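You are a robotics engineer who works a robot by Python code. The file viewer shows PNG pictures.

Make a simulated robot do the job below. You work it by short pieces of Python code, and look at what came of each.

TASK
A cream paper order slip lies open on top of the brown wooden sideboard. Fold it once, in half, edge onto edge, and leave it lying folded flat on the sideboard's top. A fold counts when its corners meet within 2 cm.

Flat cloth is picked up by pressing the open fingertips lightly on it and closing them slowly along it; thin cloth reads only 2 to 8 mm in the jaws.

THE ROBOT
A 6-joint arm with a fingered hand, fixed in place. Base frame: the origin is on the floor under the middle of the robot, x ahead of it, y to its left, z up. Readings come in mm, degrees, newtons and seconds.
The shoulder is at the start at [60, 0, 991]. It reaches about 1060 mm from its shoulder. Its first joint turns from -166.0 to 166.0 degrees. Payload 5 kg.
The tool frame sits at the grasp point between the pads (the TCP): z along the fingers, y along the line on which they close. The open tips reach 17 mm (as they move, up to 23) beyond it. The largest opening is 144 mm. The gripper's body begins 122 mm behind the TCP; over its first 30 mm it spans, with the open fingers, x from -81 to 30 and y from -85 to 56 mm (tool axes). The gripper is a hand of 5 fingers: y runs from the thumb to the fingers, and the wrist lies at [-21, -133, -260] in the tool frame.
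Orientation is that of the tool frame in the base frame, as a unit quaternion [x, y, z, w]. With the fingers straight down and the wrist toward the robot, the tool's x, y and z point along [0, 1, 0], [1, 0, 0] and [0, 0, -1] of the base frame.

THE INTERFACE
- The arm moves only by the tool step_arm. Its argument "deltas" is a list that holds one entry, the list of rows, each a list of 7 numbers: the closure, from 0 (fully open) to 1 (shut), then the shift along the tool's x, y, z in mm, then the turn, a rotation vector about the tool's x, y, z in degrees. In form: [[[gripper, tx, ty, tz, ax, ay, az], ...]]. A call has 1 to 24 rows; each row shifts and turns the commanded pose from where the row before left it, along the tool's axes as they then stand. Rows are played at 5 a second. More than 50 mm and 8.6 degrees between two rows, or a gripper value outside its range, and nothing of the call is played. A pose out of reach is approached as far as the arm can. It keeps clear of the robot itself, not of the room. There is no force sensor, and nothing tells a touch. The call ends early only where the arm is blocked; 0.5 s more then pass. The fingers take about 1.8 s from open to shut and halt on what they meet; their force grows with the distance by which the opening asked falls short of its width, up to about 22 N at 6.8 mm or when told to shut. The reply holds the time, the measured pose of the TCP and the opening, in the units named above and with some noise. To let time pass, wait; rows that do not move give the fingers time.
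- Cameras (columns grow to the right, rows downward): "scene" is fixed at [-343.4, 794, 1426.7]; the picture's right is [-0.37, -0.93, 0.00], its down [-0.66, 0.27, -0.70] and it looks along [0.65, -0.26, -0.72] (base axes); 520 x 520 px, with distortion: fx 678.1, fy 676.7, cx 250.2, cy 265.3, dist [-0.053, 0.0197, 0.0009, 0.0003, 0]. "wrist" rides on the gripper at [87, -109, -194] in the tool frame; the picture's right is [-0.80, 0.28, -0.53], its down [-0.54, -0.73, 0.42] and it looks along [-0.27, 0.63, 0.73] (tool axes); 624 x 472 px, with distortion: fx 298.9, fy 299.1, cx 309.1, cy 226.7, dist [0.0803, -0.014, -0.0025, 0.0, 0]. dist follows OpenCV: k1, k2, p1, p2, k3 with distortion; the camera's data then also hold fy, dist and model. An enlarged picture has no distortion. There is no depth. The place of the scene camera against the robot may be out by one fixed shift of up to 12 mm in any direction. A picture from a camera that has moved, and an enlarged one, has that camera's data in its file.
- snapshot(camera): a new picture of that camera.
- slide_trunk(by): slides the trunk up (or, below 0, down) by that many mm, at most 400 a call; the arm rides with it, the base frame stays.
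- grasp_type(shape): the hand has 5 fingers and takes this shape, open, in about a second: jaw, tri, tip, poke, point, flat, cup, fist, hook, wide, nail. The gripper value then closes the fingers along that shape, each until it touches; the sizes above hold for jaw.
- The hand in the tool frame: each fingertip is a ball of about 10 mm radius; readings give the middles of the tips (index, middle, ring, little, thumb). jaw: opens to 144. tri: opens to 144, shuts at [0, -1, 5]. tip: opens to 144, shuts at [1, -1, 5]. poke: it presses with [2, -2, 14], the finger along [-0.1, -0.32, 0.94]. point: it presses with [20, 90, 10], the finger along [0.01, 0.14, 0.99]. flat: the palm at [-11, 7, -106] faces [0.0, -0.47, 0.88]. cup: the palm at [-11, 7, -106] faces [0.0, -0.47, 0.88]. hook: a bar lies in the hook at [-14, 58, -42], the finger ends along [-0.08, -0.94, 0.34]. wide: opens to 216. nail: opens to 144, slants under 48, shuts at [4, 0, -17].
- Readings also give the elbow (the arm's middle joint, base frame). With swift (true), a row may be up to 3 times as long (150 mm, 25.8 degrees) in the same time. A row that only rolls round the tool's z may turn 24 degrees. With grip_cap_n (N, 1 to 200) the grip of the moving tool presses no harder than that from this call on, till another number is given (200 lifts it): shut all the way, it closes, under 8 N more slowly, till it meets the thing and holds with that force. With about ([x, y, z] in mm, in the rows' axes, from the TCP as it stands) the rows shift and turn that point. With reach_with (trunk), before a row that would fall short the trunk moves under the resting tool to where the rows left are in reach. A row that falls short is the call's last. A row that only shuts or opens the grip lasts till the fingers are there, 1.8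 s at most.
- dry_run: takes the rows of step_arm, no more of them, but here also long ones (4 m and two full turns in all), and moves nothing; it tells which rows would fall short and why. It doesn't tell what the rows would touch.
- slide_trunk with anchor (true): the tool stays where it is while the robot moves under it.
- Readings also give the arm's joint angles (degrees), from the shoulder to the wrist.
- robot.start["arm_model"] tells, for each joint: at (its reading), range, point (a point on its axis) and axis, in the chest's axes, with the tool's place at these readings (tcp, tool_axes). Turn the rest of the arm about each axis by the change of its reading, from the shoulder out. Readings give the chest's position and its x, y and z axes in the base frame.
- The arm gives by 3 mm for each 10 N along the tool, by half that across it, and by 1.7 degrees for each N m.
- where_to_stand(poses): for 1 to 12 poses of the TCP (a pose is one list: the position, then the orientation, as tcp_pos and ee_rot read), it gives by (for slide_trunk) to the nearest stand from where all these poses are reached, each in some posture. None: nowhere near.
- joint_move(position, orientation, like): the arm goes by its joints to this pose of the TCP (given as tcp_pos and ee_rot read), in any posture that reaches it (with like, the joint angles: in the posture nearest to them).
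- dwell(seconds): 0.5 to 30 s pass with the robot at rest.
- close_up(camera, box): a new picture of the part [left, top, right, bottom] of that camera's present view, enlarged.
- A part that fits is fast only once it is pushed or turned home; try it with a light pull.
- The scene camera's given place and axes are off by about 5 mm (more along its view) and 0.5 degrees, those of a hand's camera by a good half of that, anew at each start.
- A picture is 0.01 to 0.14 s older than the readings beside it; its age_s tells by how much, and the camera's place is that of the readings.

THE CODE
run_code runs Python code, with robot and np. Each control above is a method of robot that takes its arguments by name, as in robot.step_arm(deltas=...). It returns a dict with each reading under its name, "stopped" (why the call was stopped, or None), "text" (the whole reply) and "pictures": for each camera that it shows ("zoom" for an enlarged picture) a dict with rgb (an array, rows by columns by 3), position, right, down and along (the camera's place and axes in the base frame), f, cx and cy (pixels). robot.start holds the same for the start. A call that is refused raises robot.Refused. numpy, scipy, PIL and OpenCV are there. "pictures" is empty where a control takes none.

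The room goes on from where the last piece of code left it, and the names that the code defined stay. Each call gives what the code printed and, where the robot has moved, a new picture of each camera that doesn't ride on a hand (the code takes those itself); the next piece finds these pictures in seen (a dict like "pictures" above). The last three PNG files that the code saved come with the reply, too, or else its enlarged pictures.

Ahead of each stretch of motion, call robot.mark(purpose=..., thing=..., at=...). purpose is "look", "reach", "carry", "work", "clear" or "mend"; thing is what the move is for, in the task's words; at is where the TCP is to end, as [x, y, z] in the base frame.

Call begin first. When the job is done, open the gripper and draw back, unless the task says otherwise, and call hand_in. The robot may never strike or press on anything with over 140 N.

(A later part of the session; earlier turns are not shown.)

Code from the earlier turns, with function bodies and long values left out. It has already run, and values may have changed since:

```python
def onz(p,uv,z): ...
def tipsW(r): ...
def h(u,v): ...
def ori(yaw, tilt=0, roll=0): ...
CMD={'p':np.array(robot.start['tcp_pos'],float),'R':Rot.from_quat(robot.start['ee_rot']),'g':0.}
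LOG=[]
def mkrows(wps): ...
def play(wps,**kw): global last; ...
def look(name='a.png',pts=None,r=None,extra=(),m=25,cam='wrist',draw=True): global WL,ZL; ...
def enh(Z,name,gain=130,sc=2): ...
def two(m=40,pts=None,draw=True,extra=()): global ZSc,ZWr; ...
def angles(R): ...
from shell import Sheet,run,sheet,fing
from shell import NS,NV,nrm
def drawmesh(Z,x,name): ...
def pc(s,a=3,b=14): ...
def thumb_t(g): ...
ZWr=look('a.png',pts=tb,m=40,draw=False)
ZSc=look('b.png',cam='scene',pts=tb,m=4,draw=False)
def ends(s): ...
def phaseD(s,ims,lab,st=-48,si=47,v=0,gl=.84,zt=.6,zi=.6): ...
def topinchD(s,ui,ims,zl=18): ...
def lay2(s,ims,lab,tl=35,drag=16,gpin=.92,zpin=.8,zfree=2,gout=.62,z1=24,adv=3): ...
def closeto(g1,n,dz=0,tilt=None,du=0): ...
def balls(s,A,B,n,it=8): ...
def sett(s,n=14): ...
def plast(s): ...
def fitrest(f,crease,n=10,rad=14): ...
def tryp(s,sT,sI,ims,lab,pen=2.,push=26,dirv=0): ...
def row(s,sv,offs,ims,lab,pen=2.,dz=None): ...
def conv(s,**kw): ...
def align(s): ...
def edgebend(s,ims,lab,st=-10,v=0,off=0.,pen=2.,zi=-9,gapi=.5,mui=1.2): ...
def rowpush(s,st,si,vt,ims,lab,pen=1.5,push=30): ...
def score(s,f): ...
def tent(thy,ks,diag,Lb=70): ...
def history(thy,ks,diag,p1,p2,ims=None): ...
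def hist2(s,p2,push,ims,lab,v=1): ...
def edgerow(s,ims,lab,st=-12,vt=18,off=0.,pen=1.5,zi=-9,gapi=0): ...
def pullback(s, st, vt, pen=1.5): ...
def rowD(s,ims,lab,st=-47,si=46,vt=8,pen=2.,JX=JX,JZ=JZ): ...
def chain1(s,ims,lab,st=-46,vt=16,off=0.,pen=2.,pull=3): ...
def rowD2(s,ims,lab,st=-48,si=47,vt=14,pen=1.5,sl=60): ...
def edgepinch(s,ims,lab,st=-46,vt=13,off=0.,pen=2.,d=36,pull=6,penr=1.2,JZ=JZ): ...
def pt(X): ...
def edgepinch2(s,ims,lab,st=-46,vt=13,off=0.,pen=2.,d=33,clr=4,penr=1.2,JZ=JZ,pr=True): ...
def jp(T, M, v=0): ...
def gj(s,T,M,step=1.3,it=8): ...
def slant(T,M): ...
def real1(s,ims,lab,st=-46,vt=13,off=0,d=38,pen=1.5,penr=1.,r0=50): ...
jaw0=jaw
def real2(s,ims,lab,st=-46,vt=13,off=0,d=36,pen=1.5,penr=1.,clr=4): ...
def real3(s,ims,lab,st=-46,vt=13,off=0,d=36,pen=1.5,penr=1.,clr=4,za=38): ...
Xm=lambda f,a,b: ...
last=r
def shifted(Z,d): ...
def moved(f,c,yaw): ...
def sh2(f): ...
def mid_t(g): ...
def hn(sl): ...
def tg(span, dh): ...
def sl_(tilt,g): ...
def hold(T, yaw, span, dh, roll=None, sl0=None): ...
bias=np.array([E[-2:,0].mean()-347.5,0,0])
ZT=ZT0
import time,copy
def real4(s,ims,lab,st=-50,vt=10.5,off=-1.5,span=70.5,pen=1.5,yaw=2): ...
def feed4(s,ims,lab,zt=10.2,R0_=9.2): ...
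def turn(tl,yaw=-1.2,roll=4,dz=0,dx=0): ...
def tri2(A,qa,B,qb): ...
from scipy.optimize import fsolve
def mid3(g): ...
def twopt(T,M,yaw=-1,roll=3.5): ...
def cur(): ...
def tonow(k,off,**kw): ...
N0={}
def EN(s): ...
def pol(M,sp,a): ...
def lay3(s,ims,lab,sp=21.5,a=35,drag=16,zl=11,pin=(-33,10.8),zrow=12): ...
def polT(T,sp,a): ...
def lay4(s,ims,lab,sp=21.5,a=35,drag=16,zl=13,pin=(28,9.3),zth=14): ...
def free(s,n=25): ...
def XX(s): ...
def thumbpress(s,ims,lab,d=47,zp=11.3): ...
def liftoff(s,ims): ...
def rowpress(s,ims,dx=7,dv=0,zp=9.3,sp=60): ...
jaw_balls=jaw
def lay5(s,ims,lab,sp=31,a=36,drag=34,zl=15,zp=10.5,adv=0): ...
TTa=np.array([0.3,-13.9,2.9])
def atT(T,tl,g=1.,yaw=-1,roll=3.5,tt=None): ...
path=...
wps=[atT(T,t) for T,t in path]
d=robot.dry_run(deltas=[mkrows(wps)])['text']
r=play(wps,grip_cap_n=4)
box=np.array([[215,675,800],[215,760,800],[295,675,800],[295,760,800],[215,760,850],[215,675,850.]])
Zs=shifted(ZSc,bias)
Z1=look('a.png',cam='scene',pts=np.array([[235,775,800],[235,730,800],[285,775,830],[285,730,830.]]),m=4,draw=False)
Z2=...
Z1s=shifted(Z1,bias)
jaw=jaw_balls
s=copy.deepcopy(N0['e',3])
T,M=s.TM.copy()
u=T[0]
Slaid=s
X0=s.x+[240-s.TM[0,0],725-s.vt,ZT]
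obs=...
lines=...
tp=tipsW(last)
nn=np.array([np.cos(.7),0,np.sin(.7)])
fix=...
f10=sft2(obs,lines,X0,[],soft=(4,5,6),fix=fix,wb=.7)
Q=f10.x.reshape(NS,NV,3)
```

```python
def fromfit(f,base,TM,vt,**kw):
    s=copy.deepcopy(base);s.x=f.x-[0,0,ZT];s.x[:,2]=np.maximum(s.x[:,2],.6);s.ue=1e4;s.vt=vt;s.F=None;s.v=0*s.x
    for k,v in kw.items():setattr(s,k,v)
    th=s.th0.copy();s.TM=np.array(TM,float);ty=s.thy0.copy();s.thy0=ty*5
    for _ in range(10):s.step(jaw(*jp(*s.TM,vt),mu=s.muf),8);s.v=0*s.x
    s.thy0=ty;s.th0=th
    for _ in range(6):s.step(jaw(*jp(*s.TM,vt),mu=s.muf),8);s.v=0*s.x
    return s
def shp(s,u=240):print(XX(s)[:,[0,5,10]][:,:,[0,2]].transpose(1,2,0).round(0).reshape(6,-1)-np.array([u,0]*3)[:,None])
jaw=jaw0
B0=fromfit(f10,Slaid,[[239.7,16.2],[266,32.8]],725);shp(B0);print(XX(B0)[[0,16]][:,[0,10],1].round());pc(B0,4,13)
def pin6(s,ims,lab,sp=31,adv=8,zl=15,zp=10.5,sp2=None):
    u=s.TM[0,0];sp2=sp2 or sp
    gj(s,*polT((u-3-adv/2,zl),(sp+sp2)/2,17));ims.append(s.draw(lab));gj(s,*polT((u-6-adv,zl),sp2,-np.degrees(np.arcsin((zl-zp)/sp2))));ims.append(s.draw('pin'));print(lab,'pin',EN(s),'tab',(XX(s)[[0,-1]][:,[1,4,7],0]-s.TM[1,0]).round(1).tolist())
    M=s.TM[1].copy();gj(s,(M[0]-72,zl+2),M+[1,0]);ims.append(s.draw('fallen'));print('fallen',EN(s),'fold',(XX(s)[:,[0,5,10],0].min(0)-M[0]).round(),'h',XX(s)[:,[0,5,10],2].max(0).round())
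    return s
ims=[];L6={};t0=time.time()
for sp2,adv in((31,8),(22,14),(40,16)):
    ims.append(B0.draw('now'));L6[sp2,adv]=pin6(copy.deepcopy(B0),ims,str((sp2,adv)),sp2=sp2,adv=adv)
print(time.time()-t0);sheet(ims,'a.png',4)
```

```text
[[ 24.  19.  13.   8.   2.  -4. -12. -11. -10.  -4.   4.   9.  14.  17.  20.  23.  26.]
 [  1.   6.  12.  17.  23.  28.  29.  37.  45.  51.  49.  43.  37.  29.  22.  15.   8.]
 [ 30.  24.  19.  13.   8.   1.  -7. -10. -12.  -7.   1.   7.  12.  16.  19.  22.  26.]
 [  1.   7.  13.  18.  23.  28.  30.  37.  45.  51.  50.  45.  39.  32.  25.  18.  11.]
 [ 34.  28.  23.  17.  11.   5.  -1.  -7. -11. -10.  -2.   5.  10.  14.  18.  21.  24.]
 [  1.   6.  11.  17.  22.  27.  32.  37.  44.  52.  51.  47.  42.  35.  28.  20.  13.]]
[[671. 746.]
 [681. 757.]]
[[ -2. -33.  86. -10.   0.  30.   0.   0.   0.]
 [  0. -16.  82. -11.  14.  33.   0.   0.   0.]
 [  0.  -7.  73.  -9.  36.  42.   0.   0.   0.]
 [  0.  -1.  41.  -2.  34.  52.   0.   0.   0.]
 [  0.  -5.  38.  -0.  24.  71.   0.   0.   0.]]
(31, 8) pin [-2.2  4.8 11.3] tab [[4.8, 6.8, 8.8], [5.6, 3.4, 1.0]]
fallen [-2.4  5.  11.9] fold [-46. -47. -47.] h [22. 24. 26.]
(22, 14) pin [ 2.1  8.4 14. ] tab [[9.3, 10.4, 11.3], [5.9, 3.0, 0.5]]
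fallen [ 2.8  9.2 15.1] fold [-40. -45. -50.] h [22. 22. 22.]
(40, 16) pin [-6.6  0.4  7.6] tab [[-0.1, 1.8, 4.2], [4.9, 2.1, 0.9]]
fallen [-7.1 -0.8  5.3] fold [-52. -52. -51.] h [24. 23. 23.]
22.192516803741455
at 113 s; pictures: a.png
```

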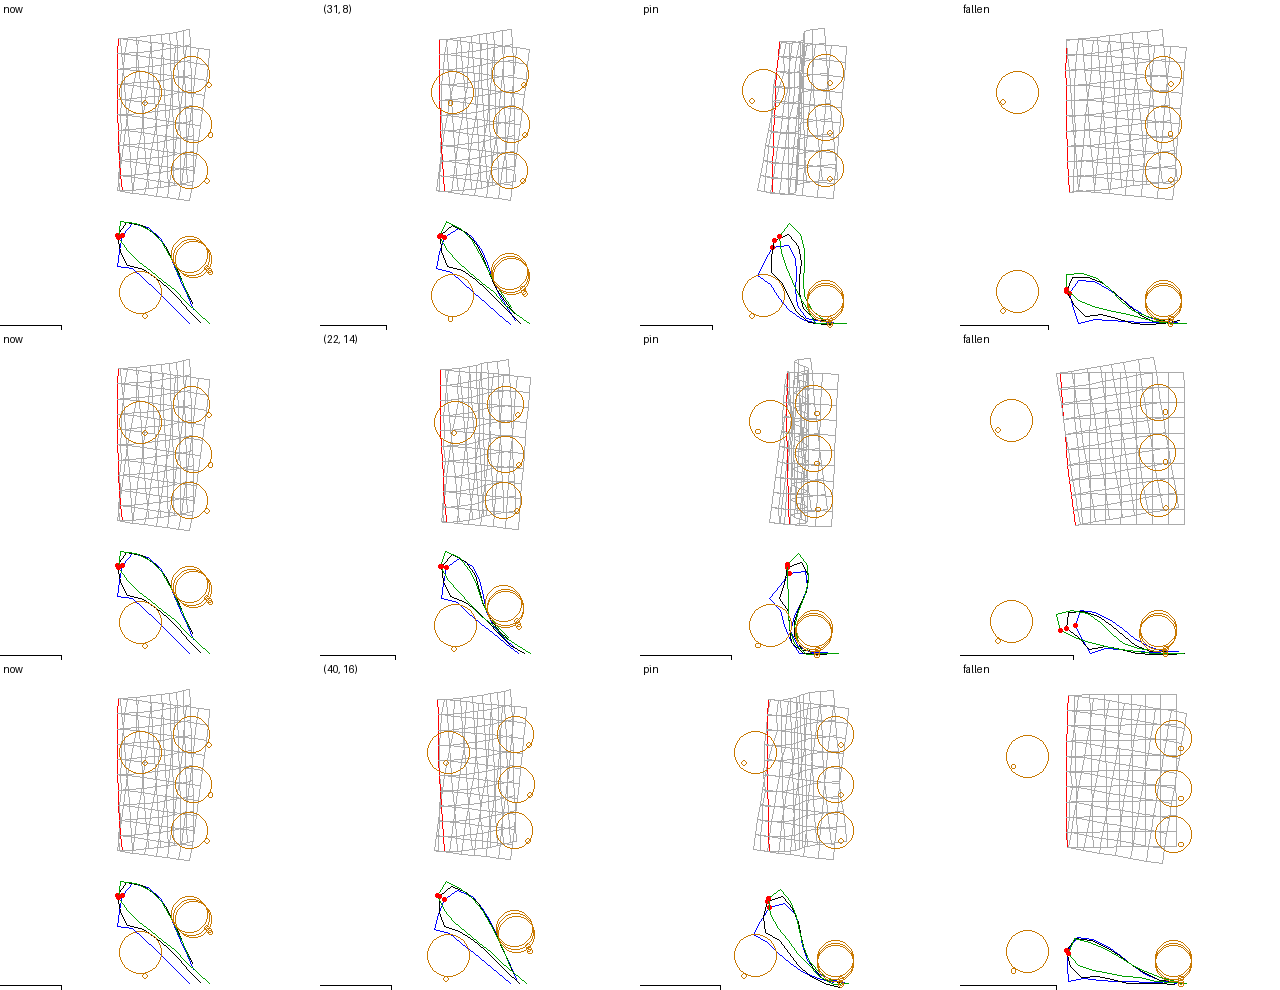

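```python
def nailoff(tl,g):
    a=np.radians(15+20*g+tl);return np.array([8.5*np.cos(a)-6.8*np.sin(a),-(8.5*np.sin(a)+6.8*np.cos(a))])
def Mfor(N,T):
    M=np.array(N)+[0,11.]
    for _ in range(5):P=jp(T,M);M=np.array(N)-nailoff(P[3],P[4])
    return M
def rest6(s,ims,lab,d=47,zh=38,zp=11.3,zn=-.3):
    P=s.P;N=s.TM[1]+nailoff(P[3],P[4]);N[1]=zn
    def g_(dx,z,step=1.3):T=(N[0]+dx,z);gj(s,T,Mfor(N,T),step=step)
    g_(-55,16);g_(-72,18);ims.append(s.draw(lab+' fallen'));print(lab,'fallen',EN(s),'tab',(XX(s)[[0,-1]][:,[1,4,7],0]-N[0]).round(1).tolist(),'fold',(XX(s)[:,[0,5,10],0].min(0)-N[0]).round())
    g_(-72,32,2);g_(-63,zh,2);g_(-d,zh,2);ims.append(s.draw('over'));print('over',EN(s),s.P[3:].round(2));g_(-d-2,24);g_(-d-3,zp);ims.append(s.draw('pressed'))
    print(lab,'thumb',EN(s),'fold',(XX(s)[:,[0,5,7,10],0].min(0)-N[0]).round());pc(s,5,12)
def pin7(s,sp=31,adv=8,zl=15,zp=10.5):
    u=s.TM[0,0];gj(s,*polT((u-3-adv/2,zl),sp,17));gj(s,*polT((u-6-adv,zl),sp,-np.degrees(np.arcsin((zl-zp)/sp))));return s
ims=[];L7={};t0=time.time()
for mu,d in((1.2,44),(.75,44),(1.2,36)):
    s=copy.deepcopy(B0);s.muf=mu;pin7(s);rest6(s,ims,str((mu,d)),d=d);L7[mu,d]=copy.deepcopy(s);liftoff(s,ims);rowpress(s,ims)
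print(time.time()-t0);sheet(ims,'a.png',6)
```

```text
(1.2, 44) fallen [-2.   5.3 12. ] tab [[3.1, 4.5, 6.1], [3.7, 0.7, -1.9]] fold [-50. -52. -53.]
over [-1.7  5.  10.9] [29.2  0.8]
(1.2, 44) thumb [ 0.1  5.2 10.1] fold [-58. -58. -57. -56.]
[[-33.  84. -10.  85.  30.   0.   0.]
 [-16.  72. -11.  97.  34.   0.   0.]
 [ -7.  62.  -9. 128.  38.   0.   0.]
 [ -1.  41.   7. 126.  52.   0.  -9.]
 [ -5.  38.  -0. 108.  71.   0. -39.]]
free [ 5.4  3.6 16.6] [-4.3 -1.8  0.9]
[[ -2. -33.  65. -10. 131.  30.   0.   0.]
 [  0. -16.  59. -11. 131.  34.   0.   0.]
 [  0.  -7.  51.  -9. 132.  38.   0.   0.]
 [  0.  -1.  41.   7. 131.  44.   0. -11.]
 [  0.  -5.  38.  -0. 126.  51.   0. -40.]]
free [ 3.2  2.3 11.9] [-2.6 -1.1  0.6]
(0.75, 44) fallen [-1.3  5.5 11.8] tab [[3.4, 4.7, 6.2], [3.3, 0.5, -1.9]] fold [-49. -52. -53.]
over [-0.5  5.2 10.1] [29.2  0.8]
(0.75, 44) thumb [-0.4  5.6 10.9] fold [-60. -58. -57. -56.]
[[-33.  75. -10. 106.  30.   0.   0.]
 [-16.  62. -11. 103.  27.   0.   0.]
 [ -7.  54.  -9. 132.  34.   0.   0.]
 [ -1.  41.   4. 132.  52.   0. -10.]
 [ -5.  38.  -0. 116.  71. -16. -40.]]
free [35.3 34.  38.6] [5.1 7.2 8.5]
[[ -2. -33.  55. -10. 130.  30.   0.   0.]
 [  0. -16.  53. -11. 131.  27.   0.   0.]
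 [  0.  -7.  46.  -9. 132.  31.   0.   0.]
 [  0.  -1.  41.   4. 132.  41.   0. -10.]
 [  0.  -5.  38.  -0. 131.  49. -16. -40.]]
free [ 1.7  1.3 10.8] [-1.2 -0.6  0.3]
(1.2, 36) fallen [-2.   5.3 12. ] tab [[3.1, 4.5, 6.1], [3.7, 0.7, -1.9]] fold [-50. -52. -53.]
over [-1.1  4.8  9.8] [33.6  0.8]
(1.2, 36) thumb [0.1 4.9 9.6] fold [-58. -58. -57. -55.]
[[-33.  59.   6.  93.  30.   0.   0.]
 [-16.  50. -11.  89.  34.   0.   0.]
 [ -7.  43.  -9.  85.  47.   0.  11.]
 [ -1.  41.   6.  79.  69. -12.   9.]
 [ -5.  38.  -0.  74.  88. -27.   3.]]
free [30.2 36.3 35.2] [ 4.1  7.1 10.1]
[[ -2. -33.  52.   6. 120.  30.   0.   0.]
 [  0. -16.  49. -11. 120.  37.  -0.   0.]
 [  0.  -7.  43.  -9. 117.  54.  -4.  11.]
 [  0.  -1.  41.   6. 111.  69.  -5.   9.]
 [  0.  -5.  38.  -0. 105.  88. -27.  10.]]
free [ 3.3  4.6 13.8] [-1.7  0.2  1.9]
87.80611085891724
at 113 s; pictures: a.png
```

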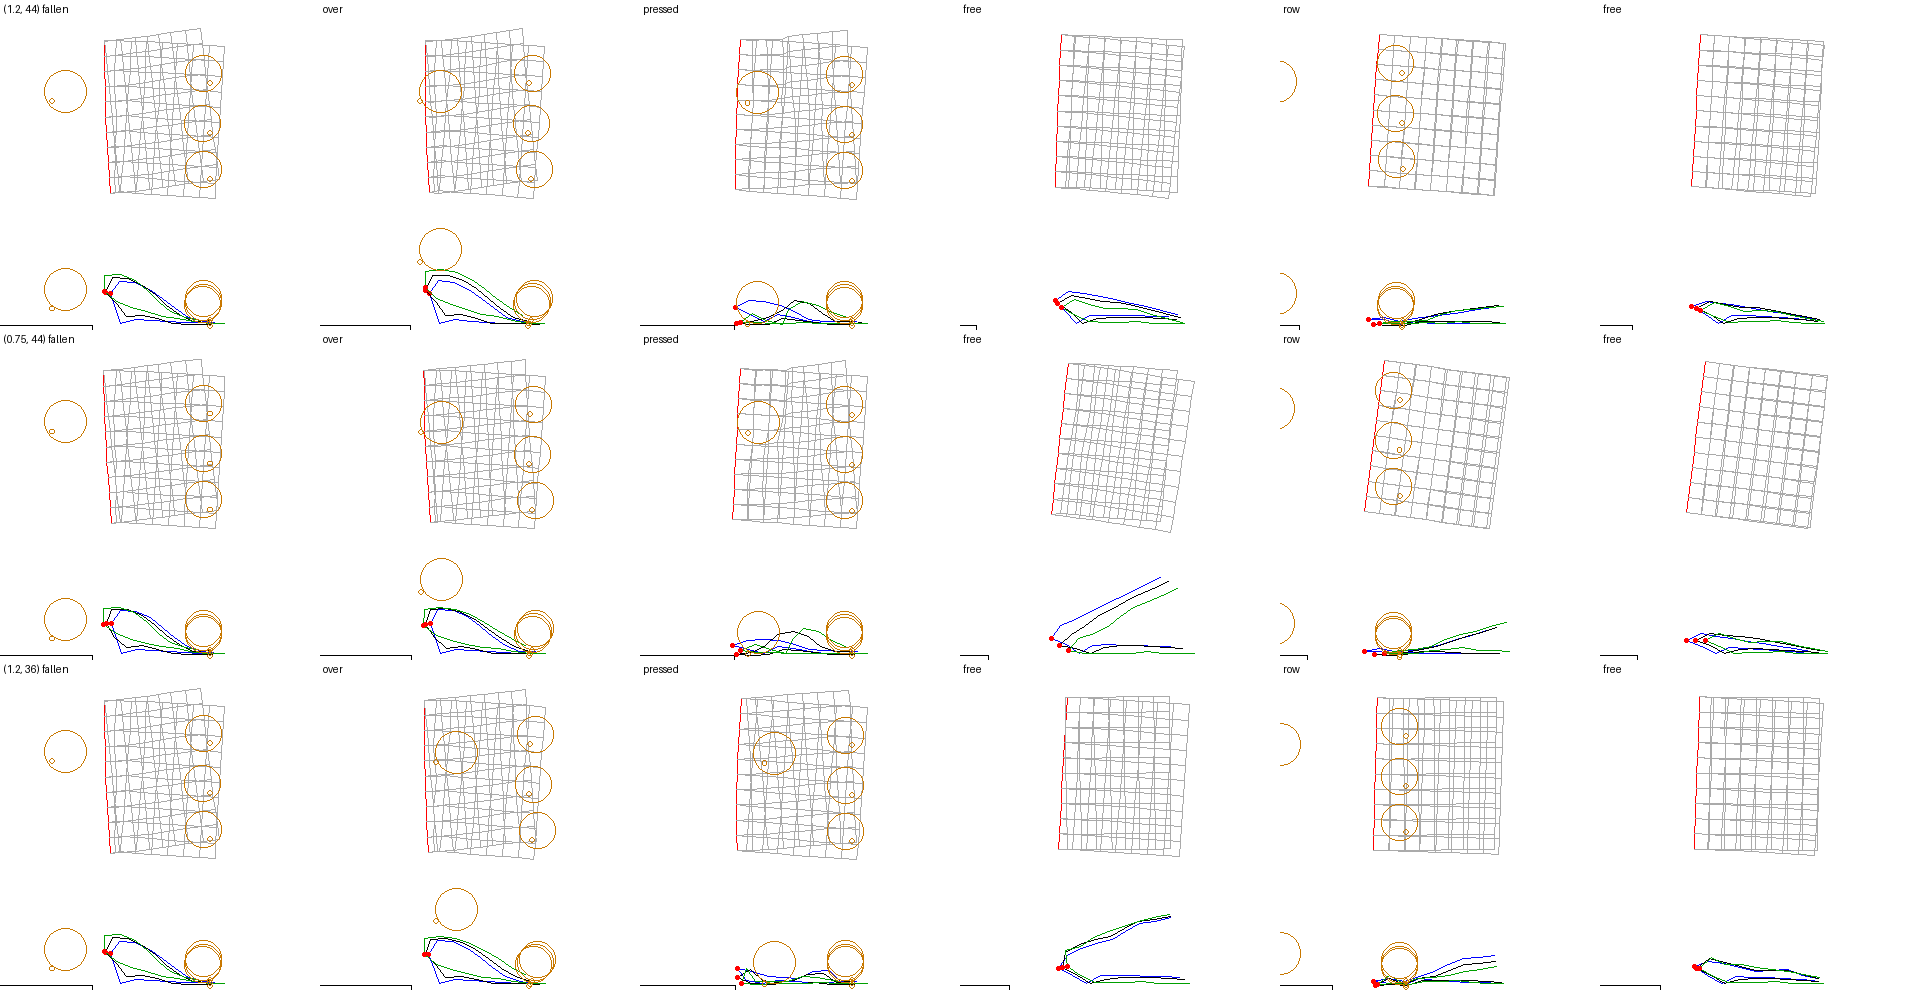

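```python
for c,r in LOG[-34:]:
    ft=np.array(r['fingertips']);g=c['g'];w=tipsW(r)
    if w[0,2]<822 and w[0,0]<345:print(round(r['t'],1),r['shape'],'g',round(g,2),'ang',angles(c['R']),'idx z',w[:3,2].round(1),'tool z',ft[:3,2],'cmd',round((c['p']+c['R'].apply([ft[0,0],ft[0,1],5.3]))[2],1),'tcp err z',round(r['tcp_pos'][2]-c['p'][2],1))
ft=np.array(last['fingertips'])
for tl,ro in((5,3.5),(5,5),(6,5.5)):
    p,R,g=atT((226,722,815.5),tl,roll=ro);print(tl,ro,(p+R.apply(ft)).round(1).tolist())
```

```text
44.3 tip g 0.69 ang [16.4 -1.1 -0. ] idx z [811.2 884.4 895. ] tool z [  6.2 -67.6 -78.4] cmd 807.8 tcp err z 4.5
46.3 tip g 0.77 ang [16.4 -1.1 -0. ] idx z [811.8 885.5 897. ] tool z [  5.1 -69.1 -80.7] cmd 807.7 tcp err z 4.0
48.3 tip g 0.42 ang [15.8 -0.8 -0. ] idx z [817.4 890.2 901.7] tool z [  6.4 -67.1 -78.8] cmd 817.4 tcp err z 1.2
49.8 tip g 0.42 ang [16.4 -1.3 -0. ] idx z [810.  883.1 894.7] tool z [  6.4 -67.1 -78.8] cmd 807.9 tcp err z 4.0
51.7 tip g 0.49 ang [16.4 -1.3 -0. ] idx z [811.  883.4 894.3] tool z [  5.8 -67.1 -78.1] cmd 807.8 tcp err z 4.4
52.6 tip g 0.49 ang [16.4  0.1 -0. ] idx z [812.1 884.7 895.6] tool z [  5.8 -67.1 -78.1] cmd 806.3 tcp err z 6.0
54.9 tip g 0.57 ang [16.4  0.1 -0. ] idx z [813.  896.1 904.4] tool z [  4.2 -78.8 -87.2] cmd 806.4 tcp err z 5.6
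56.4 tip g 0.42 ang [16.4  0.1 -0. ] idx z [820.4 894.1 904.9] tool z [  6.1 -67.4 -78.1] cmd 822.3 tcp err z -1.0
58.5 tip g 0.66 ang [15.7 -0.4 -0. ] idx z [811.8 884.1 895. ] tool z [  5.4 -67.1 -78.1] cmd 807.4 tcp err z 4.5
59.8 tip g 0.69 ang [15.7 -0.4 -0. ] idx z [811.9 884.7 896.4] tool z [  5.9 -67.1 -78.9] cmd 807.5 tcp err z 5.1
61.1 tip g 0.73 ang [15.7 -0.4 -0. ] idx z [809.9 893.3 902.9] tool z [  5.3 -78.3 -87.9] cmd 807.3 tcp err z 2.5
63.2 tip g 0.35 ang [16.  -0.2 -0. ] idx z [822.  895.4 907.5] tool z [  6.7 -67.  -79. ] cmd 822.9 tcp err z 0.4
65.5 tip g 0.49 ang [17.7  0.6 -0. ] idx z [812.4 884.6 895.5] tool z [  4.9 -67.4 -78.6] cmd 806.2 tcp err z 5.3
68.2 tip g 0.6 ang [17.7  0.6 -0. ] idx z [811.9 885.1 896.8] tool z [  5.7 -67.5 -79.4] cmd 806.3 tcp err z 5.7
75.5 tip g 0.03 ang [18. -3. -0.] idx z [816.7 886.3 897.8] tool z [  5.8 -67.5 -79.4] cmd 814.8 tcp err z 2.8
81.0 tip g 0.53 ang [19.  -0.4 -0. ] idx z [812.5 885.8 897.2] tool z [  6.2 -67.5 -79. ] cmd 811.0 tcp err z 2.4
82.7 tip g 0.62 ang [19.  -0.4 -0. ] idx z [811.  892.2 902.9] tool z [  5.7 -75.8 -86.7] cmd 810.9 tcp err z 0.5
88.7 jaw g 0.0 ang [20. -4.  3.] idx z [821.3 818.6 823.5] tool z [5.  6.5 0.3] cmd 819.7 tcp err z 1.3
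100.1 jaw g 0.6 ang [21.  -5.2  4. ] idx z [819.7 818.1 821.8] tool z [ 6.   5.9 -0.1] cmd 818.2 tcp err z 2.3
5 3.5 [[257.1, 729.7, 811.9], [256.7, 706.3, 810.1], [253.9, 681.4, 813.2], [256.5, 659.7, 829.0], [226.0, 722.0, 815.5]]
5 5 [[257.2, 729.7, 812.1], [256.6, 706.4, 809.7], [253.8, 681.4, 812.1], [256.4, 659.3, 827.3], [226.0, 722.0, 815.5]]
6 5.5 [[257.1, 729.8, 811.6], [256.5, 706.4, 809.0], [253.7, 681.4, 811.3], [256.5, 659.1, 826.2], [226.0, 722.0, 815.5]]
at 113 s; pictures: none, as the robot has not moved
```

```python
path=[((238.7,722,815.7),-32,3.5),((236.5,722,815.6),-25,3.6),((234,722,815.6),-17.5,3.8),((231.5,722,815.7),-10,4),((229,722,815.9),-3.5,4.3),((227.2,722,816.1),1.5,4.5),((226.2,722,816.2),4.8,4.5)]
wps=[atT(T,t,roll=ro) for T,t,ro in path]
for p,R,g in wps[-3:]:print((p+R.apply(ft)).round(1).tolist())
d=robot.dry_run(deltas=[mkrows(wps)])['text'];print(d)
assert d.startswith('every row')
robot.mark(purpose='work',thing='cream paper order slip',at=[float(x) for x in wps[-1][0]])
r=play(wps,grip_cap_n=4);print(tipsW(r).round(1),r['fingertips'])
box=np.array([[215,675,800],[215,760,800],[280,675,800],[280,760,800],[215,760,860],[215,675,860.]])
two(m=20,pts=box,draw=False);enh(ZWr,'a.png',150);enh(ZSc,'b.png',130)
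```

```text
[[260.3, 729.7, 817.0], [260.2, 706.3, 814.9], [257.0, 681.4, 817.2], [257.2, 659.5, 833.0], [229.0, 722.0, 815.9]]
[[258.5, 729.7, 814.5], [258.1, 706.3, 812.3], [255.2, 681.4, 814.8], [256.8, 659.4, 830.4], [227.2, 722.0, 816.1]]
[[257.4, 729.7, 812.8], [256.9, 706.4, 810.6], [254.0, 681.4, 813.3], [256.6, 659.4, 828.7], [226.2, 722.0, 816.2]]
every row is in reach
fingertips at the last pose, as now bent (base frame): [[258.0, 733.0, 812.0], [258.0, 709.0, 810.0], [254.0, 684.0, 814.0], [258.0, 662.0, 828.0], [227.0, 725.0, 816.0]]
t 115.3 tcp [240.8, 723.4, 818.6] err [0.5 2.2 0.7] [0.3 0.3 0. ] gap 17.8 g 1.0 stopped None
   index [8.5, 17.3, 4.3] thumb [0.3, -13.9, 2.9] | world [257.9 731.9 813.5] [226.7 724.2 817. ]
[[257.9 731.9 813.5]
 [257.3 708.6 811.1]
 [254.5 683.6 813.7]
 [257.1 661.5 829. ]
 [226.7 724.2 817. ]] [[8.5, 17.3, 4.3], [-15.0, 17.4, 4.7], [-39.7, 14.8, 0.3], [-60.4, 16.4, -17.0], [0.3, -13.9, 2.9]]
at 115 s; pictures: scene, a.png, b.png
```

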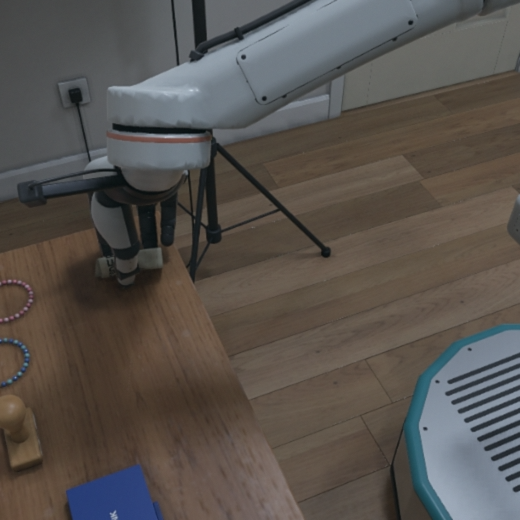

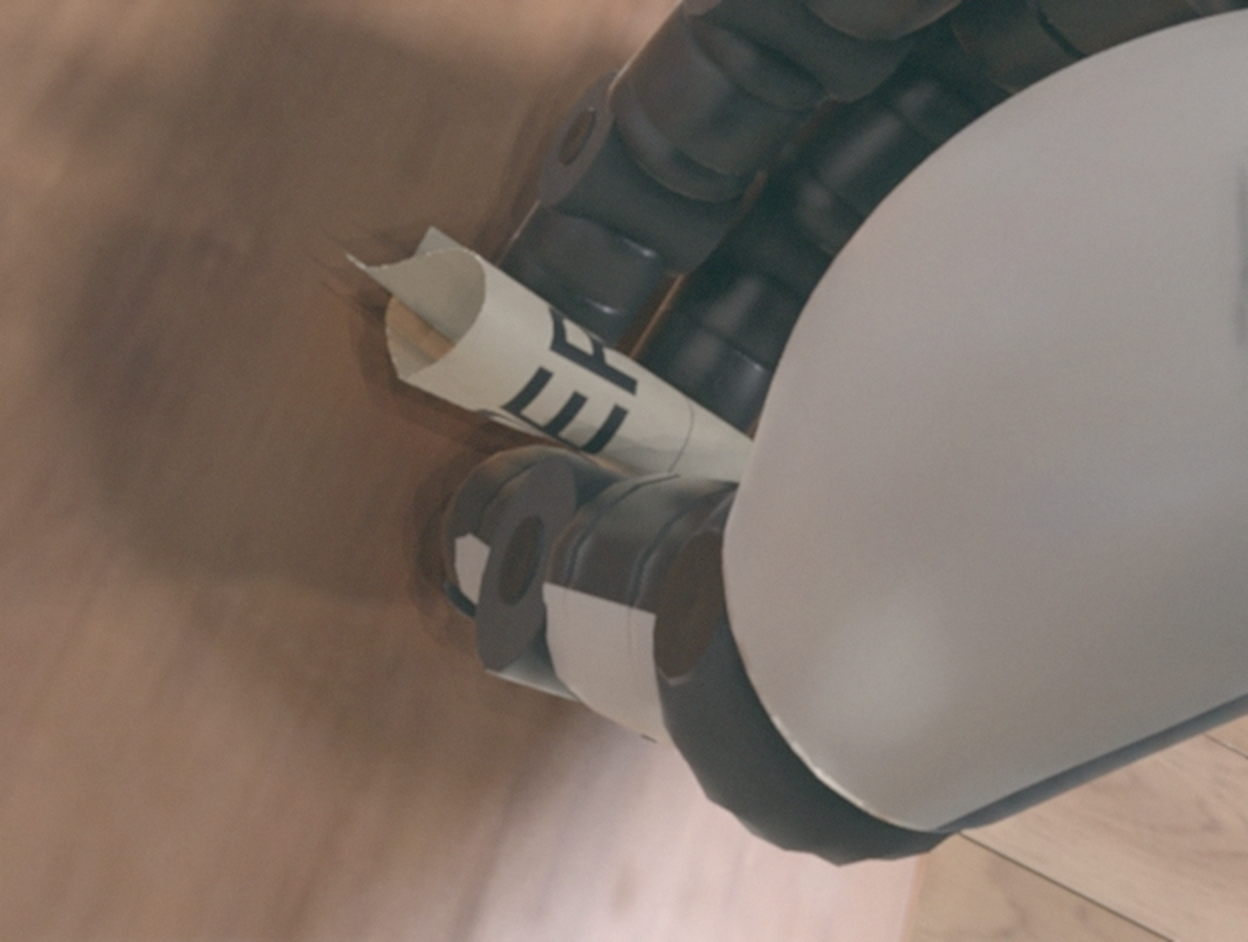

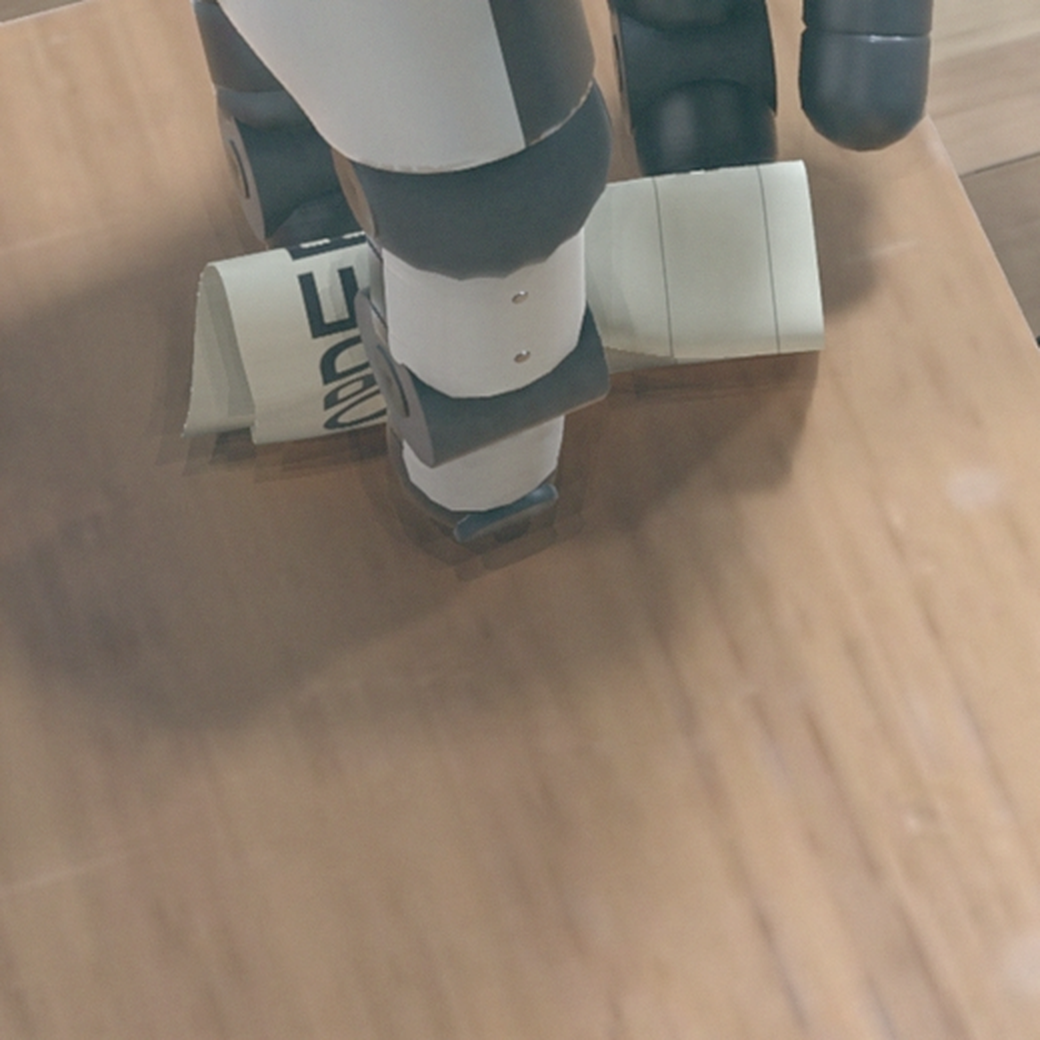

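```python
Zs=shifted(ZSc,bias)
print('+s far',tri2(ZWr,(346,254),Zs,(184,436)),'-s far',[onz(ZWr,h(431,227),z).round(1) for z in(801,805,810)])
print('crest',tri2(ZWr,(465,252),Zs,(210,263)),'R stem',tri2(ZWr,(552,347),Zs,(292,261)))
ZW1,ZS1=ZWr,Zs
Z1=look('a.png',cam='scene',pts=np.array([[235,770,800],[235,725,800],[255,770,850],[255,725,850.]]),m=4,draw=False);enh(Z1,'a.png',100)
Z2=look('b.png',cam='wrist',pts=np.array([[235,760,800],[270,765,800],[235,755,850],[250,720,850.],[235,720,800]]),m=4,draw=False);enh(Z2,'b.png',130)
```

```text
+s far (array([256.7, 758.2, 804.2]), np.float64(1.3)) -s far [array([267.9, 749.1, 801. ]), array([265.8, 749.9, 805. ]), array([263.2, 750.9, 810. ])]
crest (array([245.7, 751.2, 843.5]), np.float64(3.6)) R stem (array([236.8, 740.7, 849.4]), np.float64(0.7))
at 115 s; pictures: a.png, b.png
```

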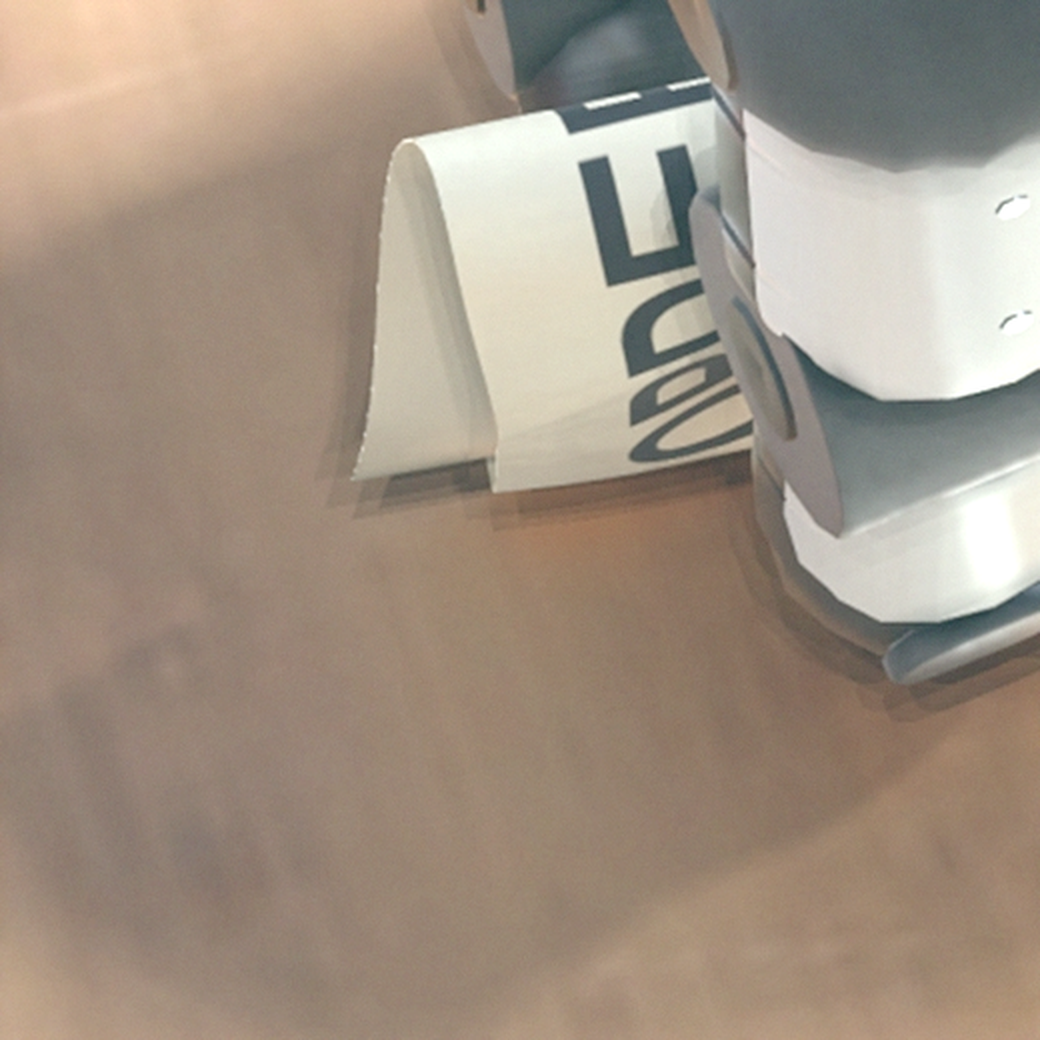

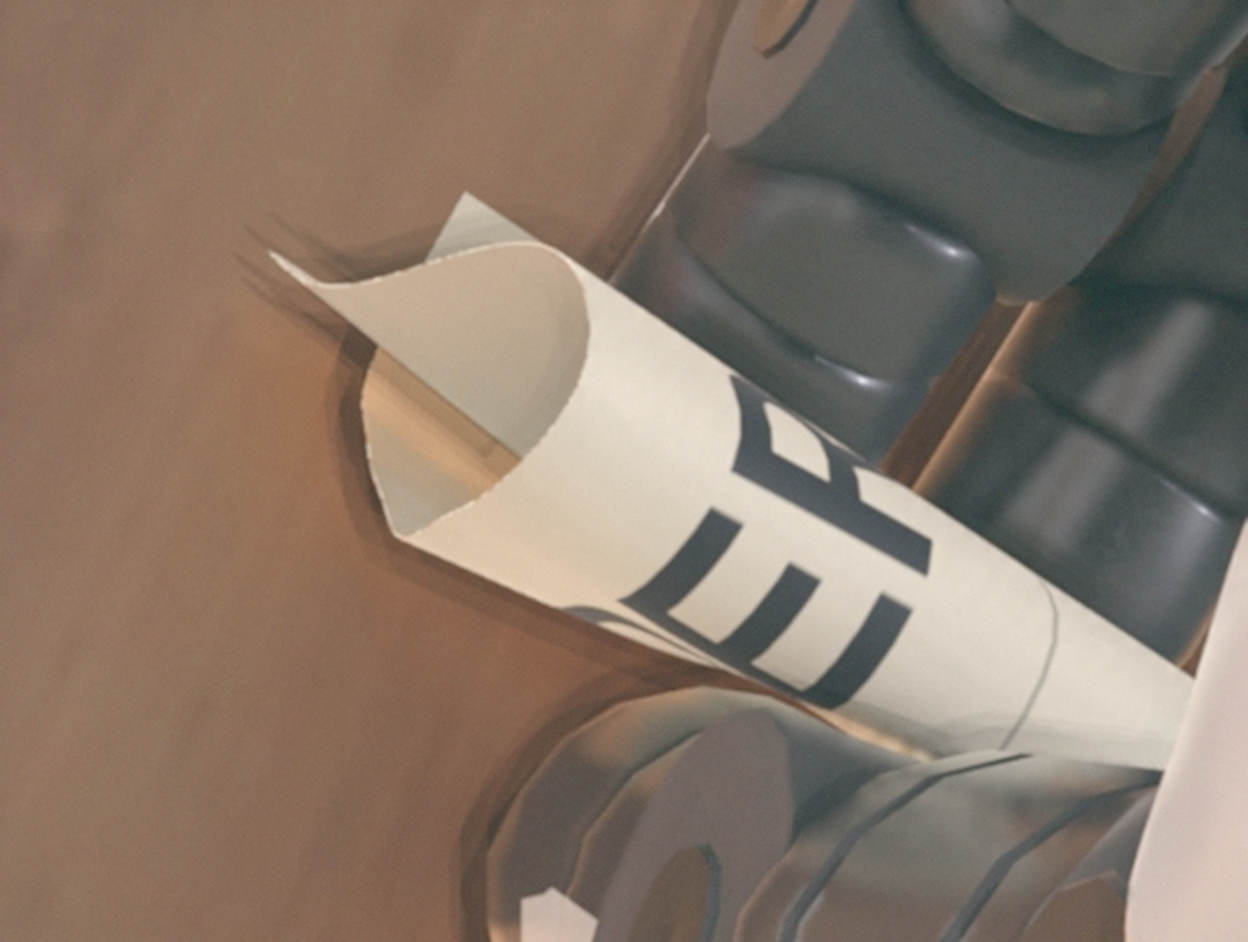

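```python
Z1s=shifted(Z1,bias)
for q in[(270,252),(376,347),(520,455)]:print('+s end',[onz(Z2,h(*q),z).round(1) for z in(801.5,804)])
for q in[(353,479),(485,458)]:print('+s end scene',[onz(Z1s,h(*q),z).round(1) for z in(801.5,804)])
for q in[(465,191),(535,239)]:print('-s end',[onz(Z2,h(*q),z).round(1) for z in(801,804)])
print(onz(Z2,h(378,347),801))
obs=[(Z2,(270,252),(63.5,38.1)),(Z1s,(353,479),(63.5,38.1)),(Z2,(465,191),(-63.5,38.1)),(Z2,(621,601),(-3.2,28)),(Z1s,(608,287),(-3.2,28)),(Z2,(713,506),(5.3,28)),(Z1s,(579,163),(5.3,28)),(Z2,(913,608),(5.3,16.3)),(Z2,(731,470),(8.2,28)),(Z1s,(569,135),(8.2,28)),(Z2,(928,575),(8.2,16.3)),(Z2,(402,540),(-15.9,38.1)),(ZS1,(822,348),(-15.9,-38.1)),(ZS1,(780,352),(-15.9,-32)),(ZS1,(672,357),(-15.9,-18.3))]
lines=[(Z2,q,38.1) for q in[(325,285),(430,262),(520,241),(575,270),(590,330),(560,410),(480,495),(372,470),(362,400),(378,349),(430,257)]]+[(Z1s,q,38.1) for q in[(370,400),(380,230),(400,146),(432,180),(465,310),(493,420),(494,488)]]+[(Z2,q,9.1) for q in[(1045,585),(1056,630),(1035,695),(1003,748)]]+[(ZS1,q,-38.1) for q in[(804,165),(815,250)]]+[(ZS1,q,-32) for q in[(759,170),(770,260)]]+[(ZS1,q,-18.3) for q in[(654,182),(665,270)]]
s=copy.deepcopy(B0);pin7(s);Spin=s;X0=s.x+[257.3-s.TM[1,0],0,ZT]
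fix=[((-60,v),[0,0,1],800.8,.5) for v in(20,0,-30)]+[((62,v),[0,0,1],802,.5) for v in(10,-10,-30)]+[((-28,10),[1,0,0],238,.2)]
f11=sft2(obs,lines,X0,[],soft=(4,5,6),fix=fix,wb=.7)
Q=f11.x.reshape(NS,NV,3);print(Q[:,[0,5,10]][:,:,[0,2]].transpose(1,2,0).round(0).reshape(6,-1)-np.array([257,800]*3)[:,None]);print(Q[[0,9,16]][:,[0,10],1].round())
pc(f11,1,16)
drawmesh(Z2,f11.x,'a.png');drawmesh(ZS1,f11.x,'b.png')
```

```text
+s end [array([257.9, 758.5, 801.5]), array([256.6, 758.9, 804. ])]
+s end [array([255.7, 750.2, 801.5]), array([254.5, 750.7, 804. ])]
+s end [array([254. , 739.4, 801.5]), array([252.8, 740.1, 804. ])]
+s end scene [array([259.4, 757.7, 801.5]), array([257. , 757.8, 804. ])]
+s end scene [array([257.9, 748.9, 801.5]), array([255.5, 749.1, 804. ])]
-s end [array([268.1, 749. , 801. ]), array([266.5, 749.6, 804. ])]
-s end [array([267.5, 743.8, 801. ]), array([265.9, 744.4, 804. ])]
[256. 750. 801.]
rms 0.49
[[  3.  -5. -12. -19. -27. -26. -34. -29. -24. -17. -10.  -4.   1.   5.  10.  15.  21.]
 [ -1.   2.   5.   8.  11.  19.  22.  29.  34.  39.  36.  30.  24.  18.  12.   6.   1.]
 [  8.   1.  -6. -14. -21. -20. -26. -27. -25. -19. -12.  -7.  -5.  -2.   1.   5.  10.]
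 [ -1.   3.   6.   9.  12.  20.  26.  33.  41.  46.  42.  36.  28.  21.  14.   7.   1.]
 [ 13.   5.  -3.  -9. -13. -18. -23. -25. -25. -21. -14. -10.  -8.  -6.  -5.  -3.   1.]
 [ -2.  -1.   2.   7.  15.  22.  28.  36.  44.  51.  47.  40.  33.  25.  17.  10.   3.]]
[[672. 748.]
 [675. 750.]
 [684. 758.]]
[[ -0.   0.   1.  70. -68.  88.  11.  14.  55.  21.   8.   2.  -4.  -6.  -3.]
 [  0.   0.   1.  71. -58.  62.  15.  25.  59.  25.  12.   2.  -5.  -7.  -5.]
 [  0.   0.   4.  69. -44.  39.  10.  41.  62.  28.  12.   2.  -3.  -6.  -5.]
 [  3.   2.  13.  57.  -9.  12.   7.  54.  65.  30.  12.   3.  -2.  -6. -10.]
 [  8.   8.  29.  10.   4.   4.  11.  42.  79.  33.   7.   5.   0.  -5. -17.]]
at 115 s; pictures: a.png, b.png
```

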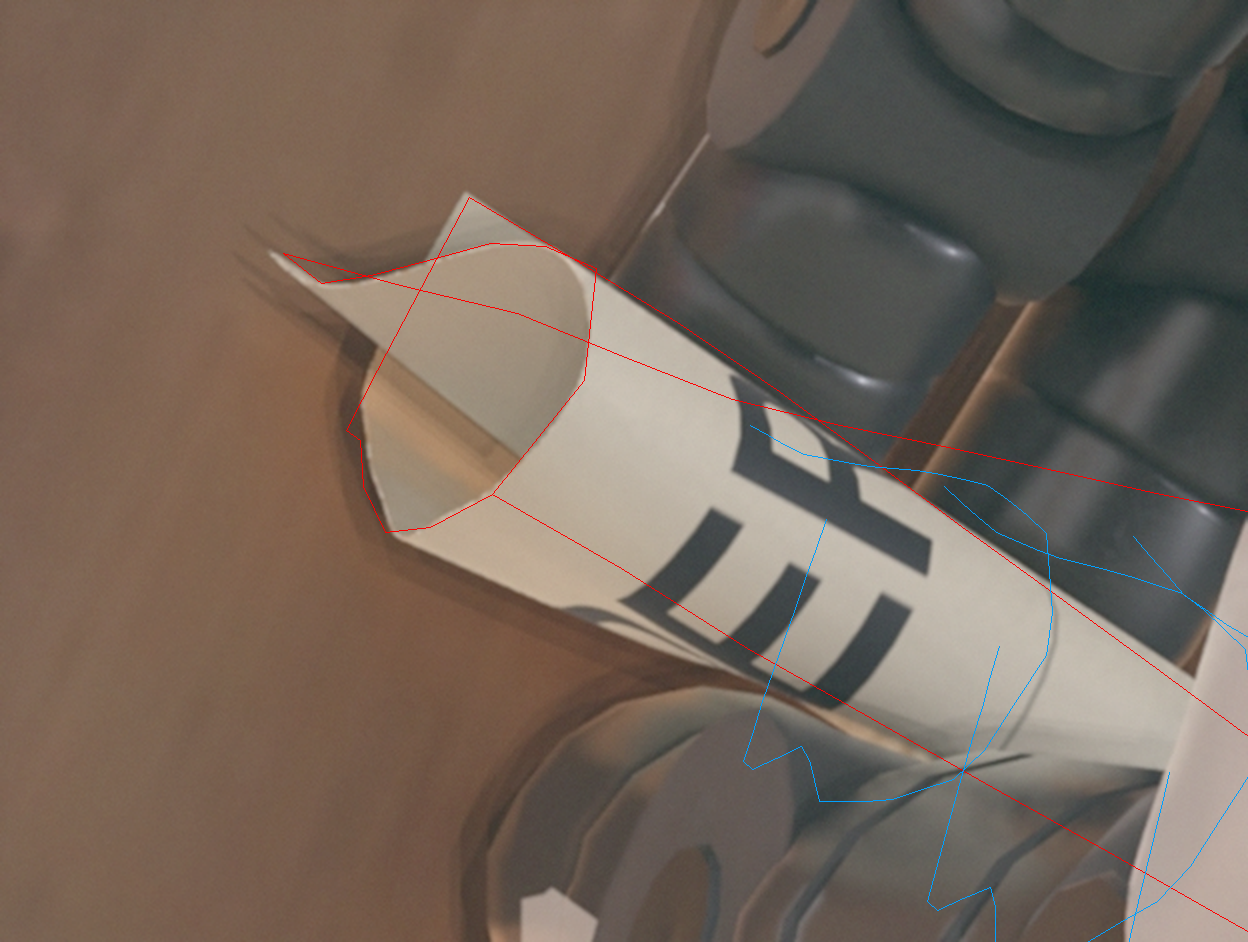

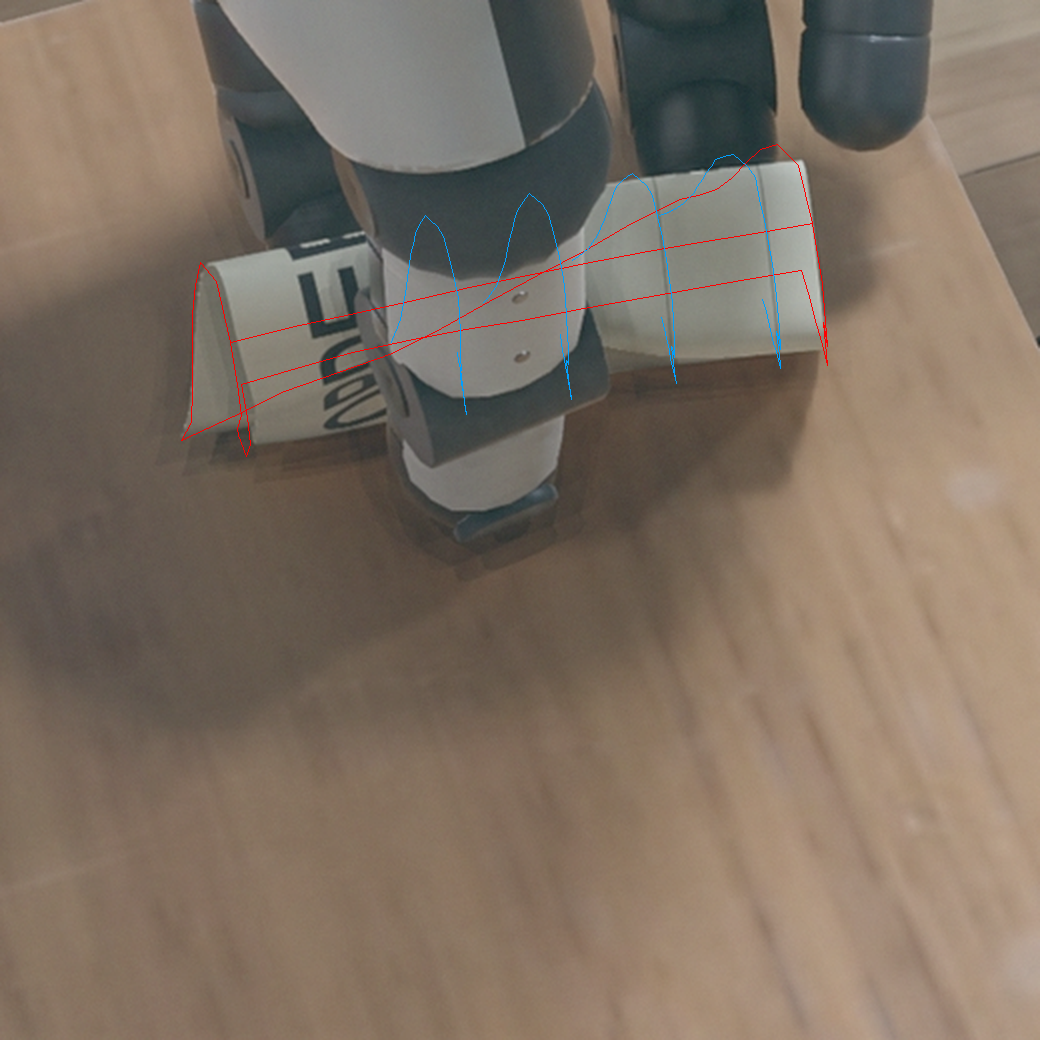

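```python
def avg(n=10):
    rs=[robot.snapshot(camera='wrist') for _ in range(n)]
    P=np.array([r['tcp_pos'] for r in rs]);print('t',rs[0]['t'],rs[-1]['t'],'err',(P.mean(0)-CMD['p']).round(2),'sd',P.std(0).round(2),'gap',np.mean([r['finger_gap'] for r in rs]).round(1),rs[-1]['fingertips']);return rs[-1]
r=avg(4)
for c,r in LOG[-12:]:print(round(r['t'],1),(np.array(r['tcp_pos'])-c['p']).round(1))
```

```text
Traceback (most recent call last):
  File "code160", line 5, in <module>
    r=avg(4)
  File "code160", line 4, in avg
    P=np.array([r['tcp_pos'] for r in rs]);print('t',rs[0]['t'],rs[-1]['t'],'err',(P.mean(0)-CMD['p']).round(2),'sd',P.std(0).round(2),'gap',np.mean([r['finger_gap'] for r in rs]).round(1),rs[-1]['fingertips']);return rs[-1]
                ~^^^^^^^^^^^
KeyError: 'tcp_pos'
at 115 s; pictures: none, as the robot has not moved
```

```python
def poseN(N,dx,zt,yaw=-1,roll=4.5):
    # middle finger's nail at N (x,y,z); thumb centre dx from it, at height zt
    def mk(q):
        R=ori(yaw,q[0],roll);o=nailoff(q[0],q[1]);M=np.array(N,float)-[o[0],0,o[1]];return M-R.apply(mid3(q[1])),R,float(q[1])
    def f(q):
        p,R,g=mk(q);t=p+R.apply(thumb_t(g));return [t[0]-N[0]-dx,t[2]-zt]
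    return mk(fsolve(f,[10,.8]))
M=CMD['p']+CMD['R'].apply(mid3(.898));o=nailoff(4.8,.898);N0_=M+[o[0],0,o[1]];print(N0_)
wps=[(CMD['p']+[-.3,0,-1.2],CMD['R'],1.)]
dxs=np.linspace(-42.5,-72,9)
for k,dx in enumerate(dxs):
    N=N0_+[-.8-1.2*k/8,0,-1.2];wps.append(poseN(N,dx,816.2+5*(k/8)**2))
NP=N.copy()
for p,R,g in wps:print(p.round(1),angles(R),round(g,3))
d=robot.dry_run(deltas=[mkrows(wps)])['text'];print(d)
assert d.startswith('every row')
robot.mark(purpose='work',thing='cream paper order slip',at=[float(x) for x in wps[-1][0]])
r=play(wps,grip_cap_n=4);print(tipsW(r).round(1),r['fingertips'])
box=np.array([[195,670,800],[195,760,800],[275,670,800],[275,760,800],[200,760,840],[200,670,840.]])
two(m=20,pts=box,draw=False);enh(ZWr,'a.png',150);enh(ZSc,'b.png',130)
```

```text
[259.3 705.9 799.1]
[240.  721.2 816.7] [-1.   4.8  4.5] 1.0
[237.7 721.3 817.9] [-1.   7.5  4.5] 0.862
[235.5 721.3 817.9] [-1.   7.   4.5] 0.837
[233.4 721.3 818. ] [-1.   6.8  4.5] 0.813
[231.4 721.4 818.2] [-1.   6.7  4.5] 0.788
[229.4 721.4 818.4] [-1.   6.8  4.5] 0.762
[227.4 721.4 818.7] [-1.   7.   4.5] 0.737
[225.4 721.5 819.1] [-1.   7.4  4.5] 0.711
[223.4 721.5 819.6] [-1.   7.8  4.5] 0.684
[221.5 721.5 820.1] [-1.   8.3  4.5] 0.658
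every row is in reach
fingertips at the last pose, as now bent (base frame): [[239.0, 733.0, 813.0], [239.0, 709.0, 811.0], [235.0, 685.0, 815.0], [240.0, 662.0, 829.0], [208.0, 725.0, 819.0]]
t 117.7 tcp [222.8, 723.8, 823.4] err [1.3 2.3 3.3] [-0.1  0.4  0.1] gap 50.1 g 0.658 stopped None
   index [8.9, 33.9, 5.9] thumb [-1.0, -36.7, 4.1] | world [255.8 732.5 813.5] [185.9 723.9 824.5]
[[255.8 732.5 813.5]
 [257.9 708.  812.5]
 [257.  684.7 815.3]
 [261.3 660.9 829.7]
 [185.9 723.9 824.5]] [[8.9, 33.9, 5.9], [-15.5, 36.6, 4.4], [-38.5, 35.7, -0.3], [-60.9, 38.4, -17.2], [-1.0, -36.7, 4.1]]
at 118 s; pictures: scene, a.png, b.png
```

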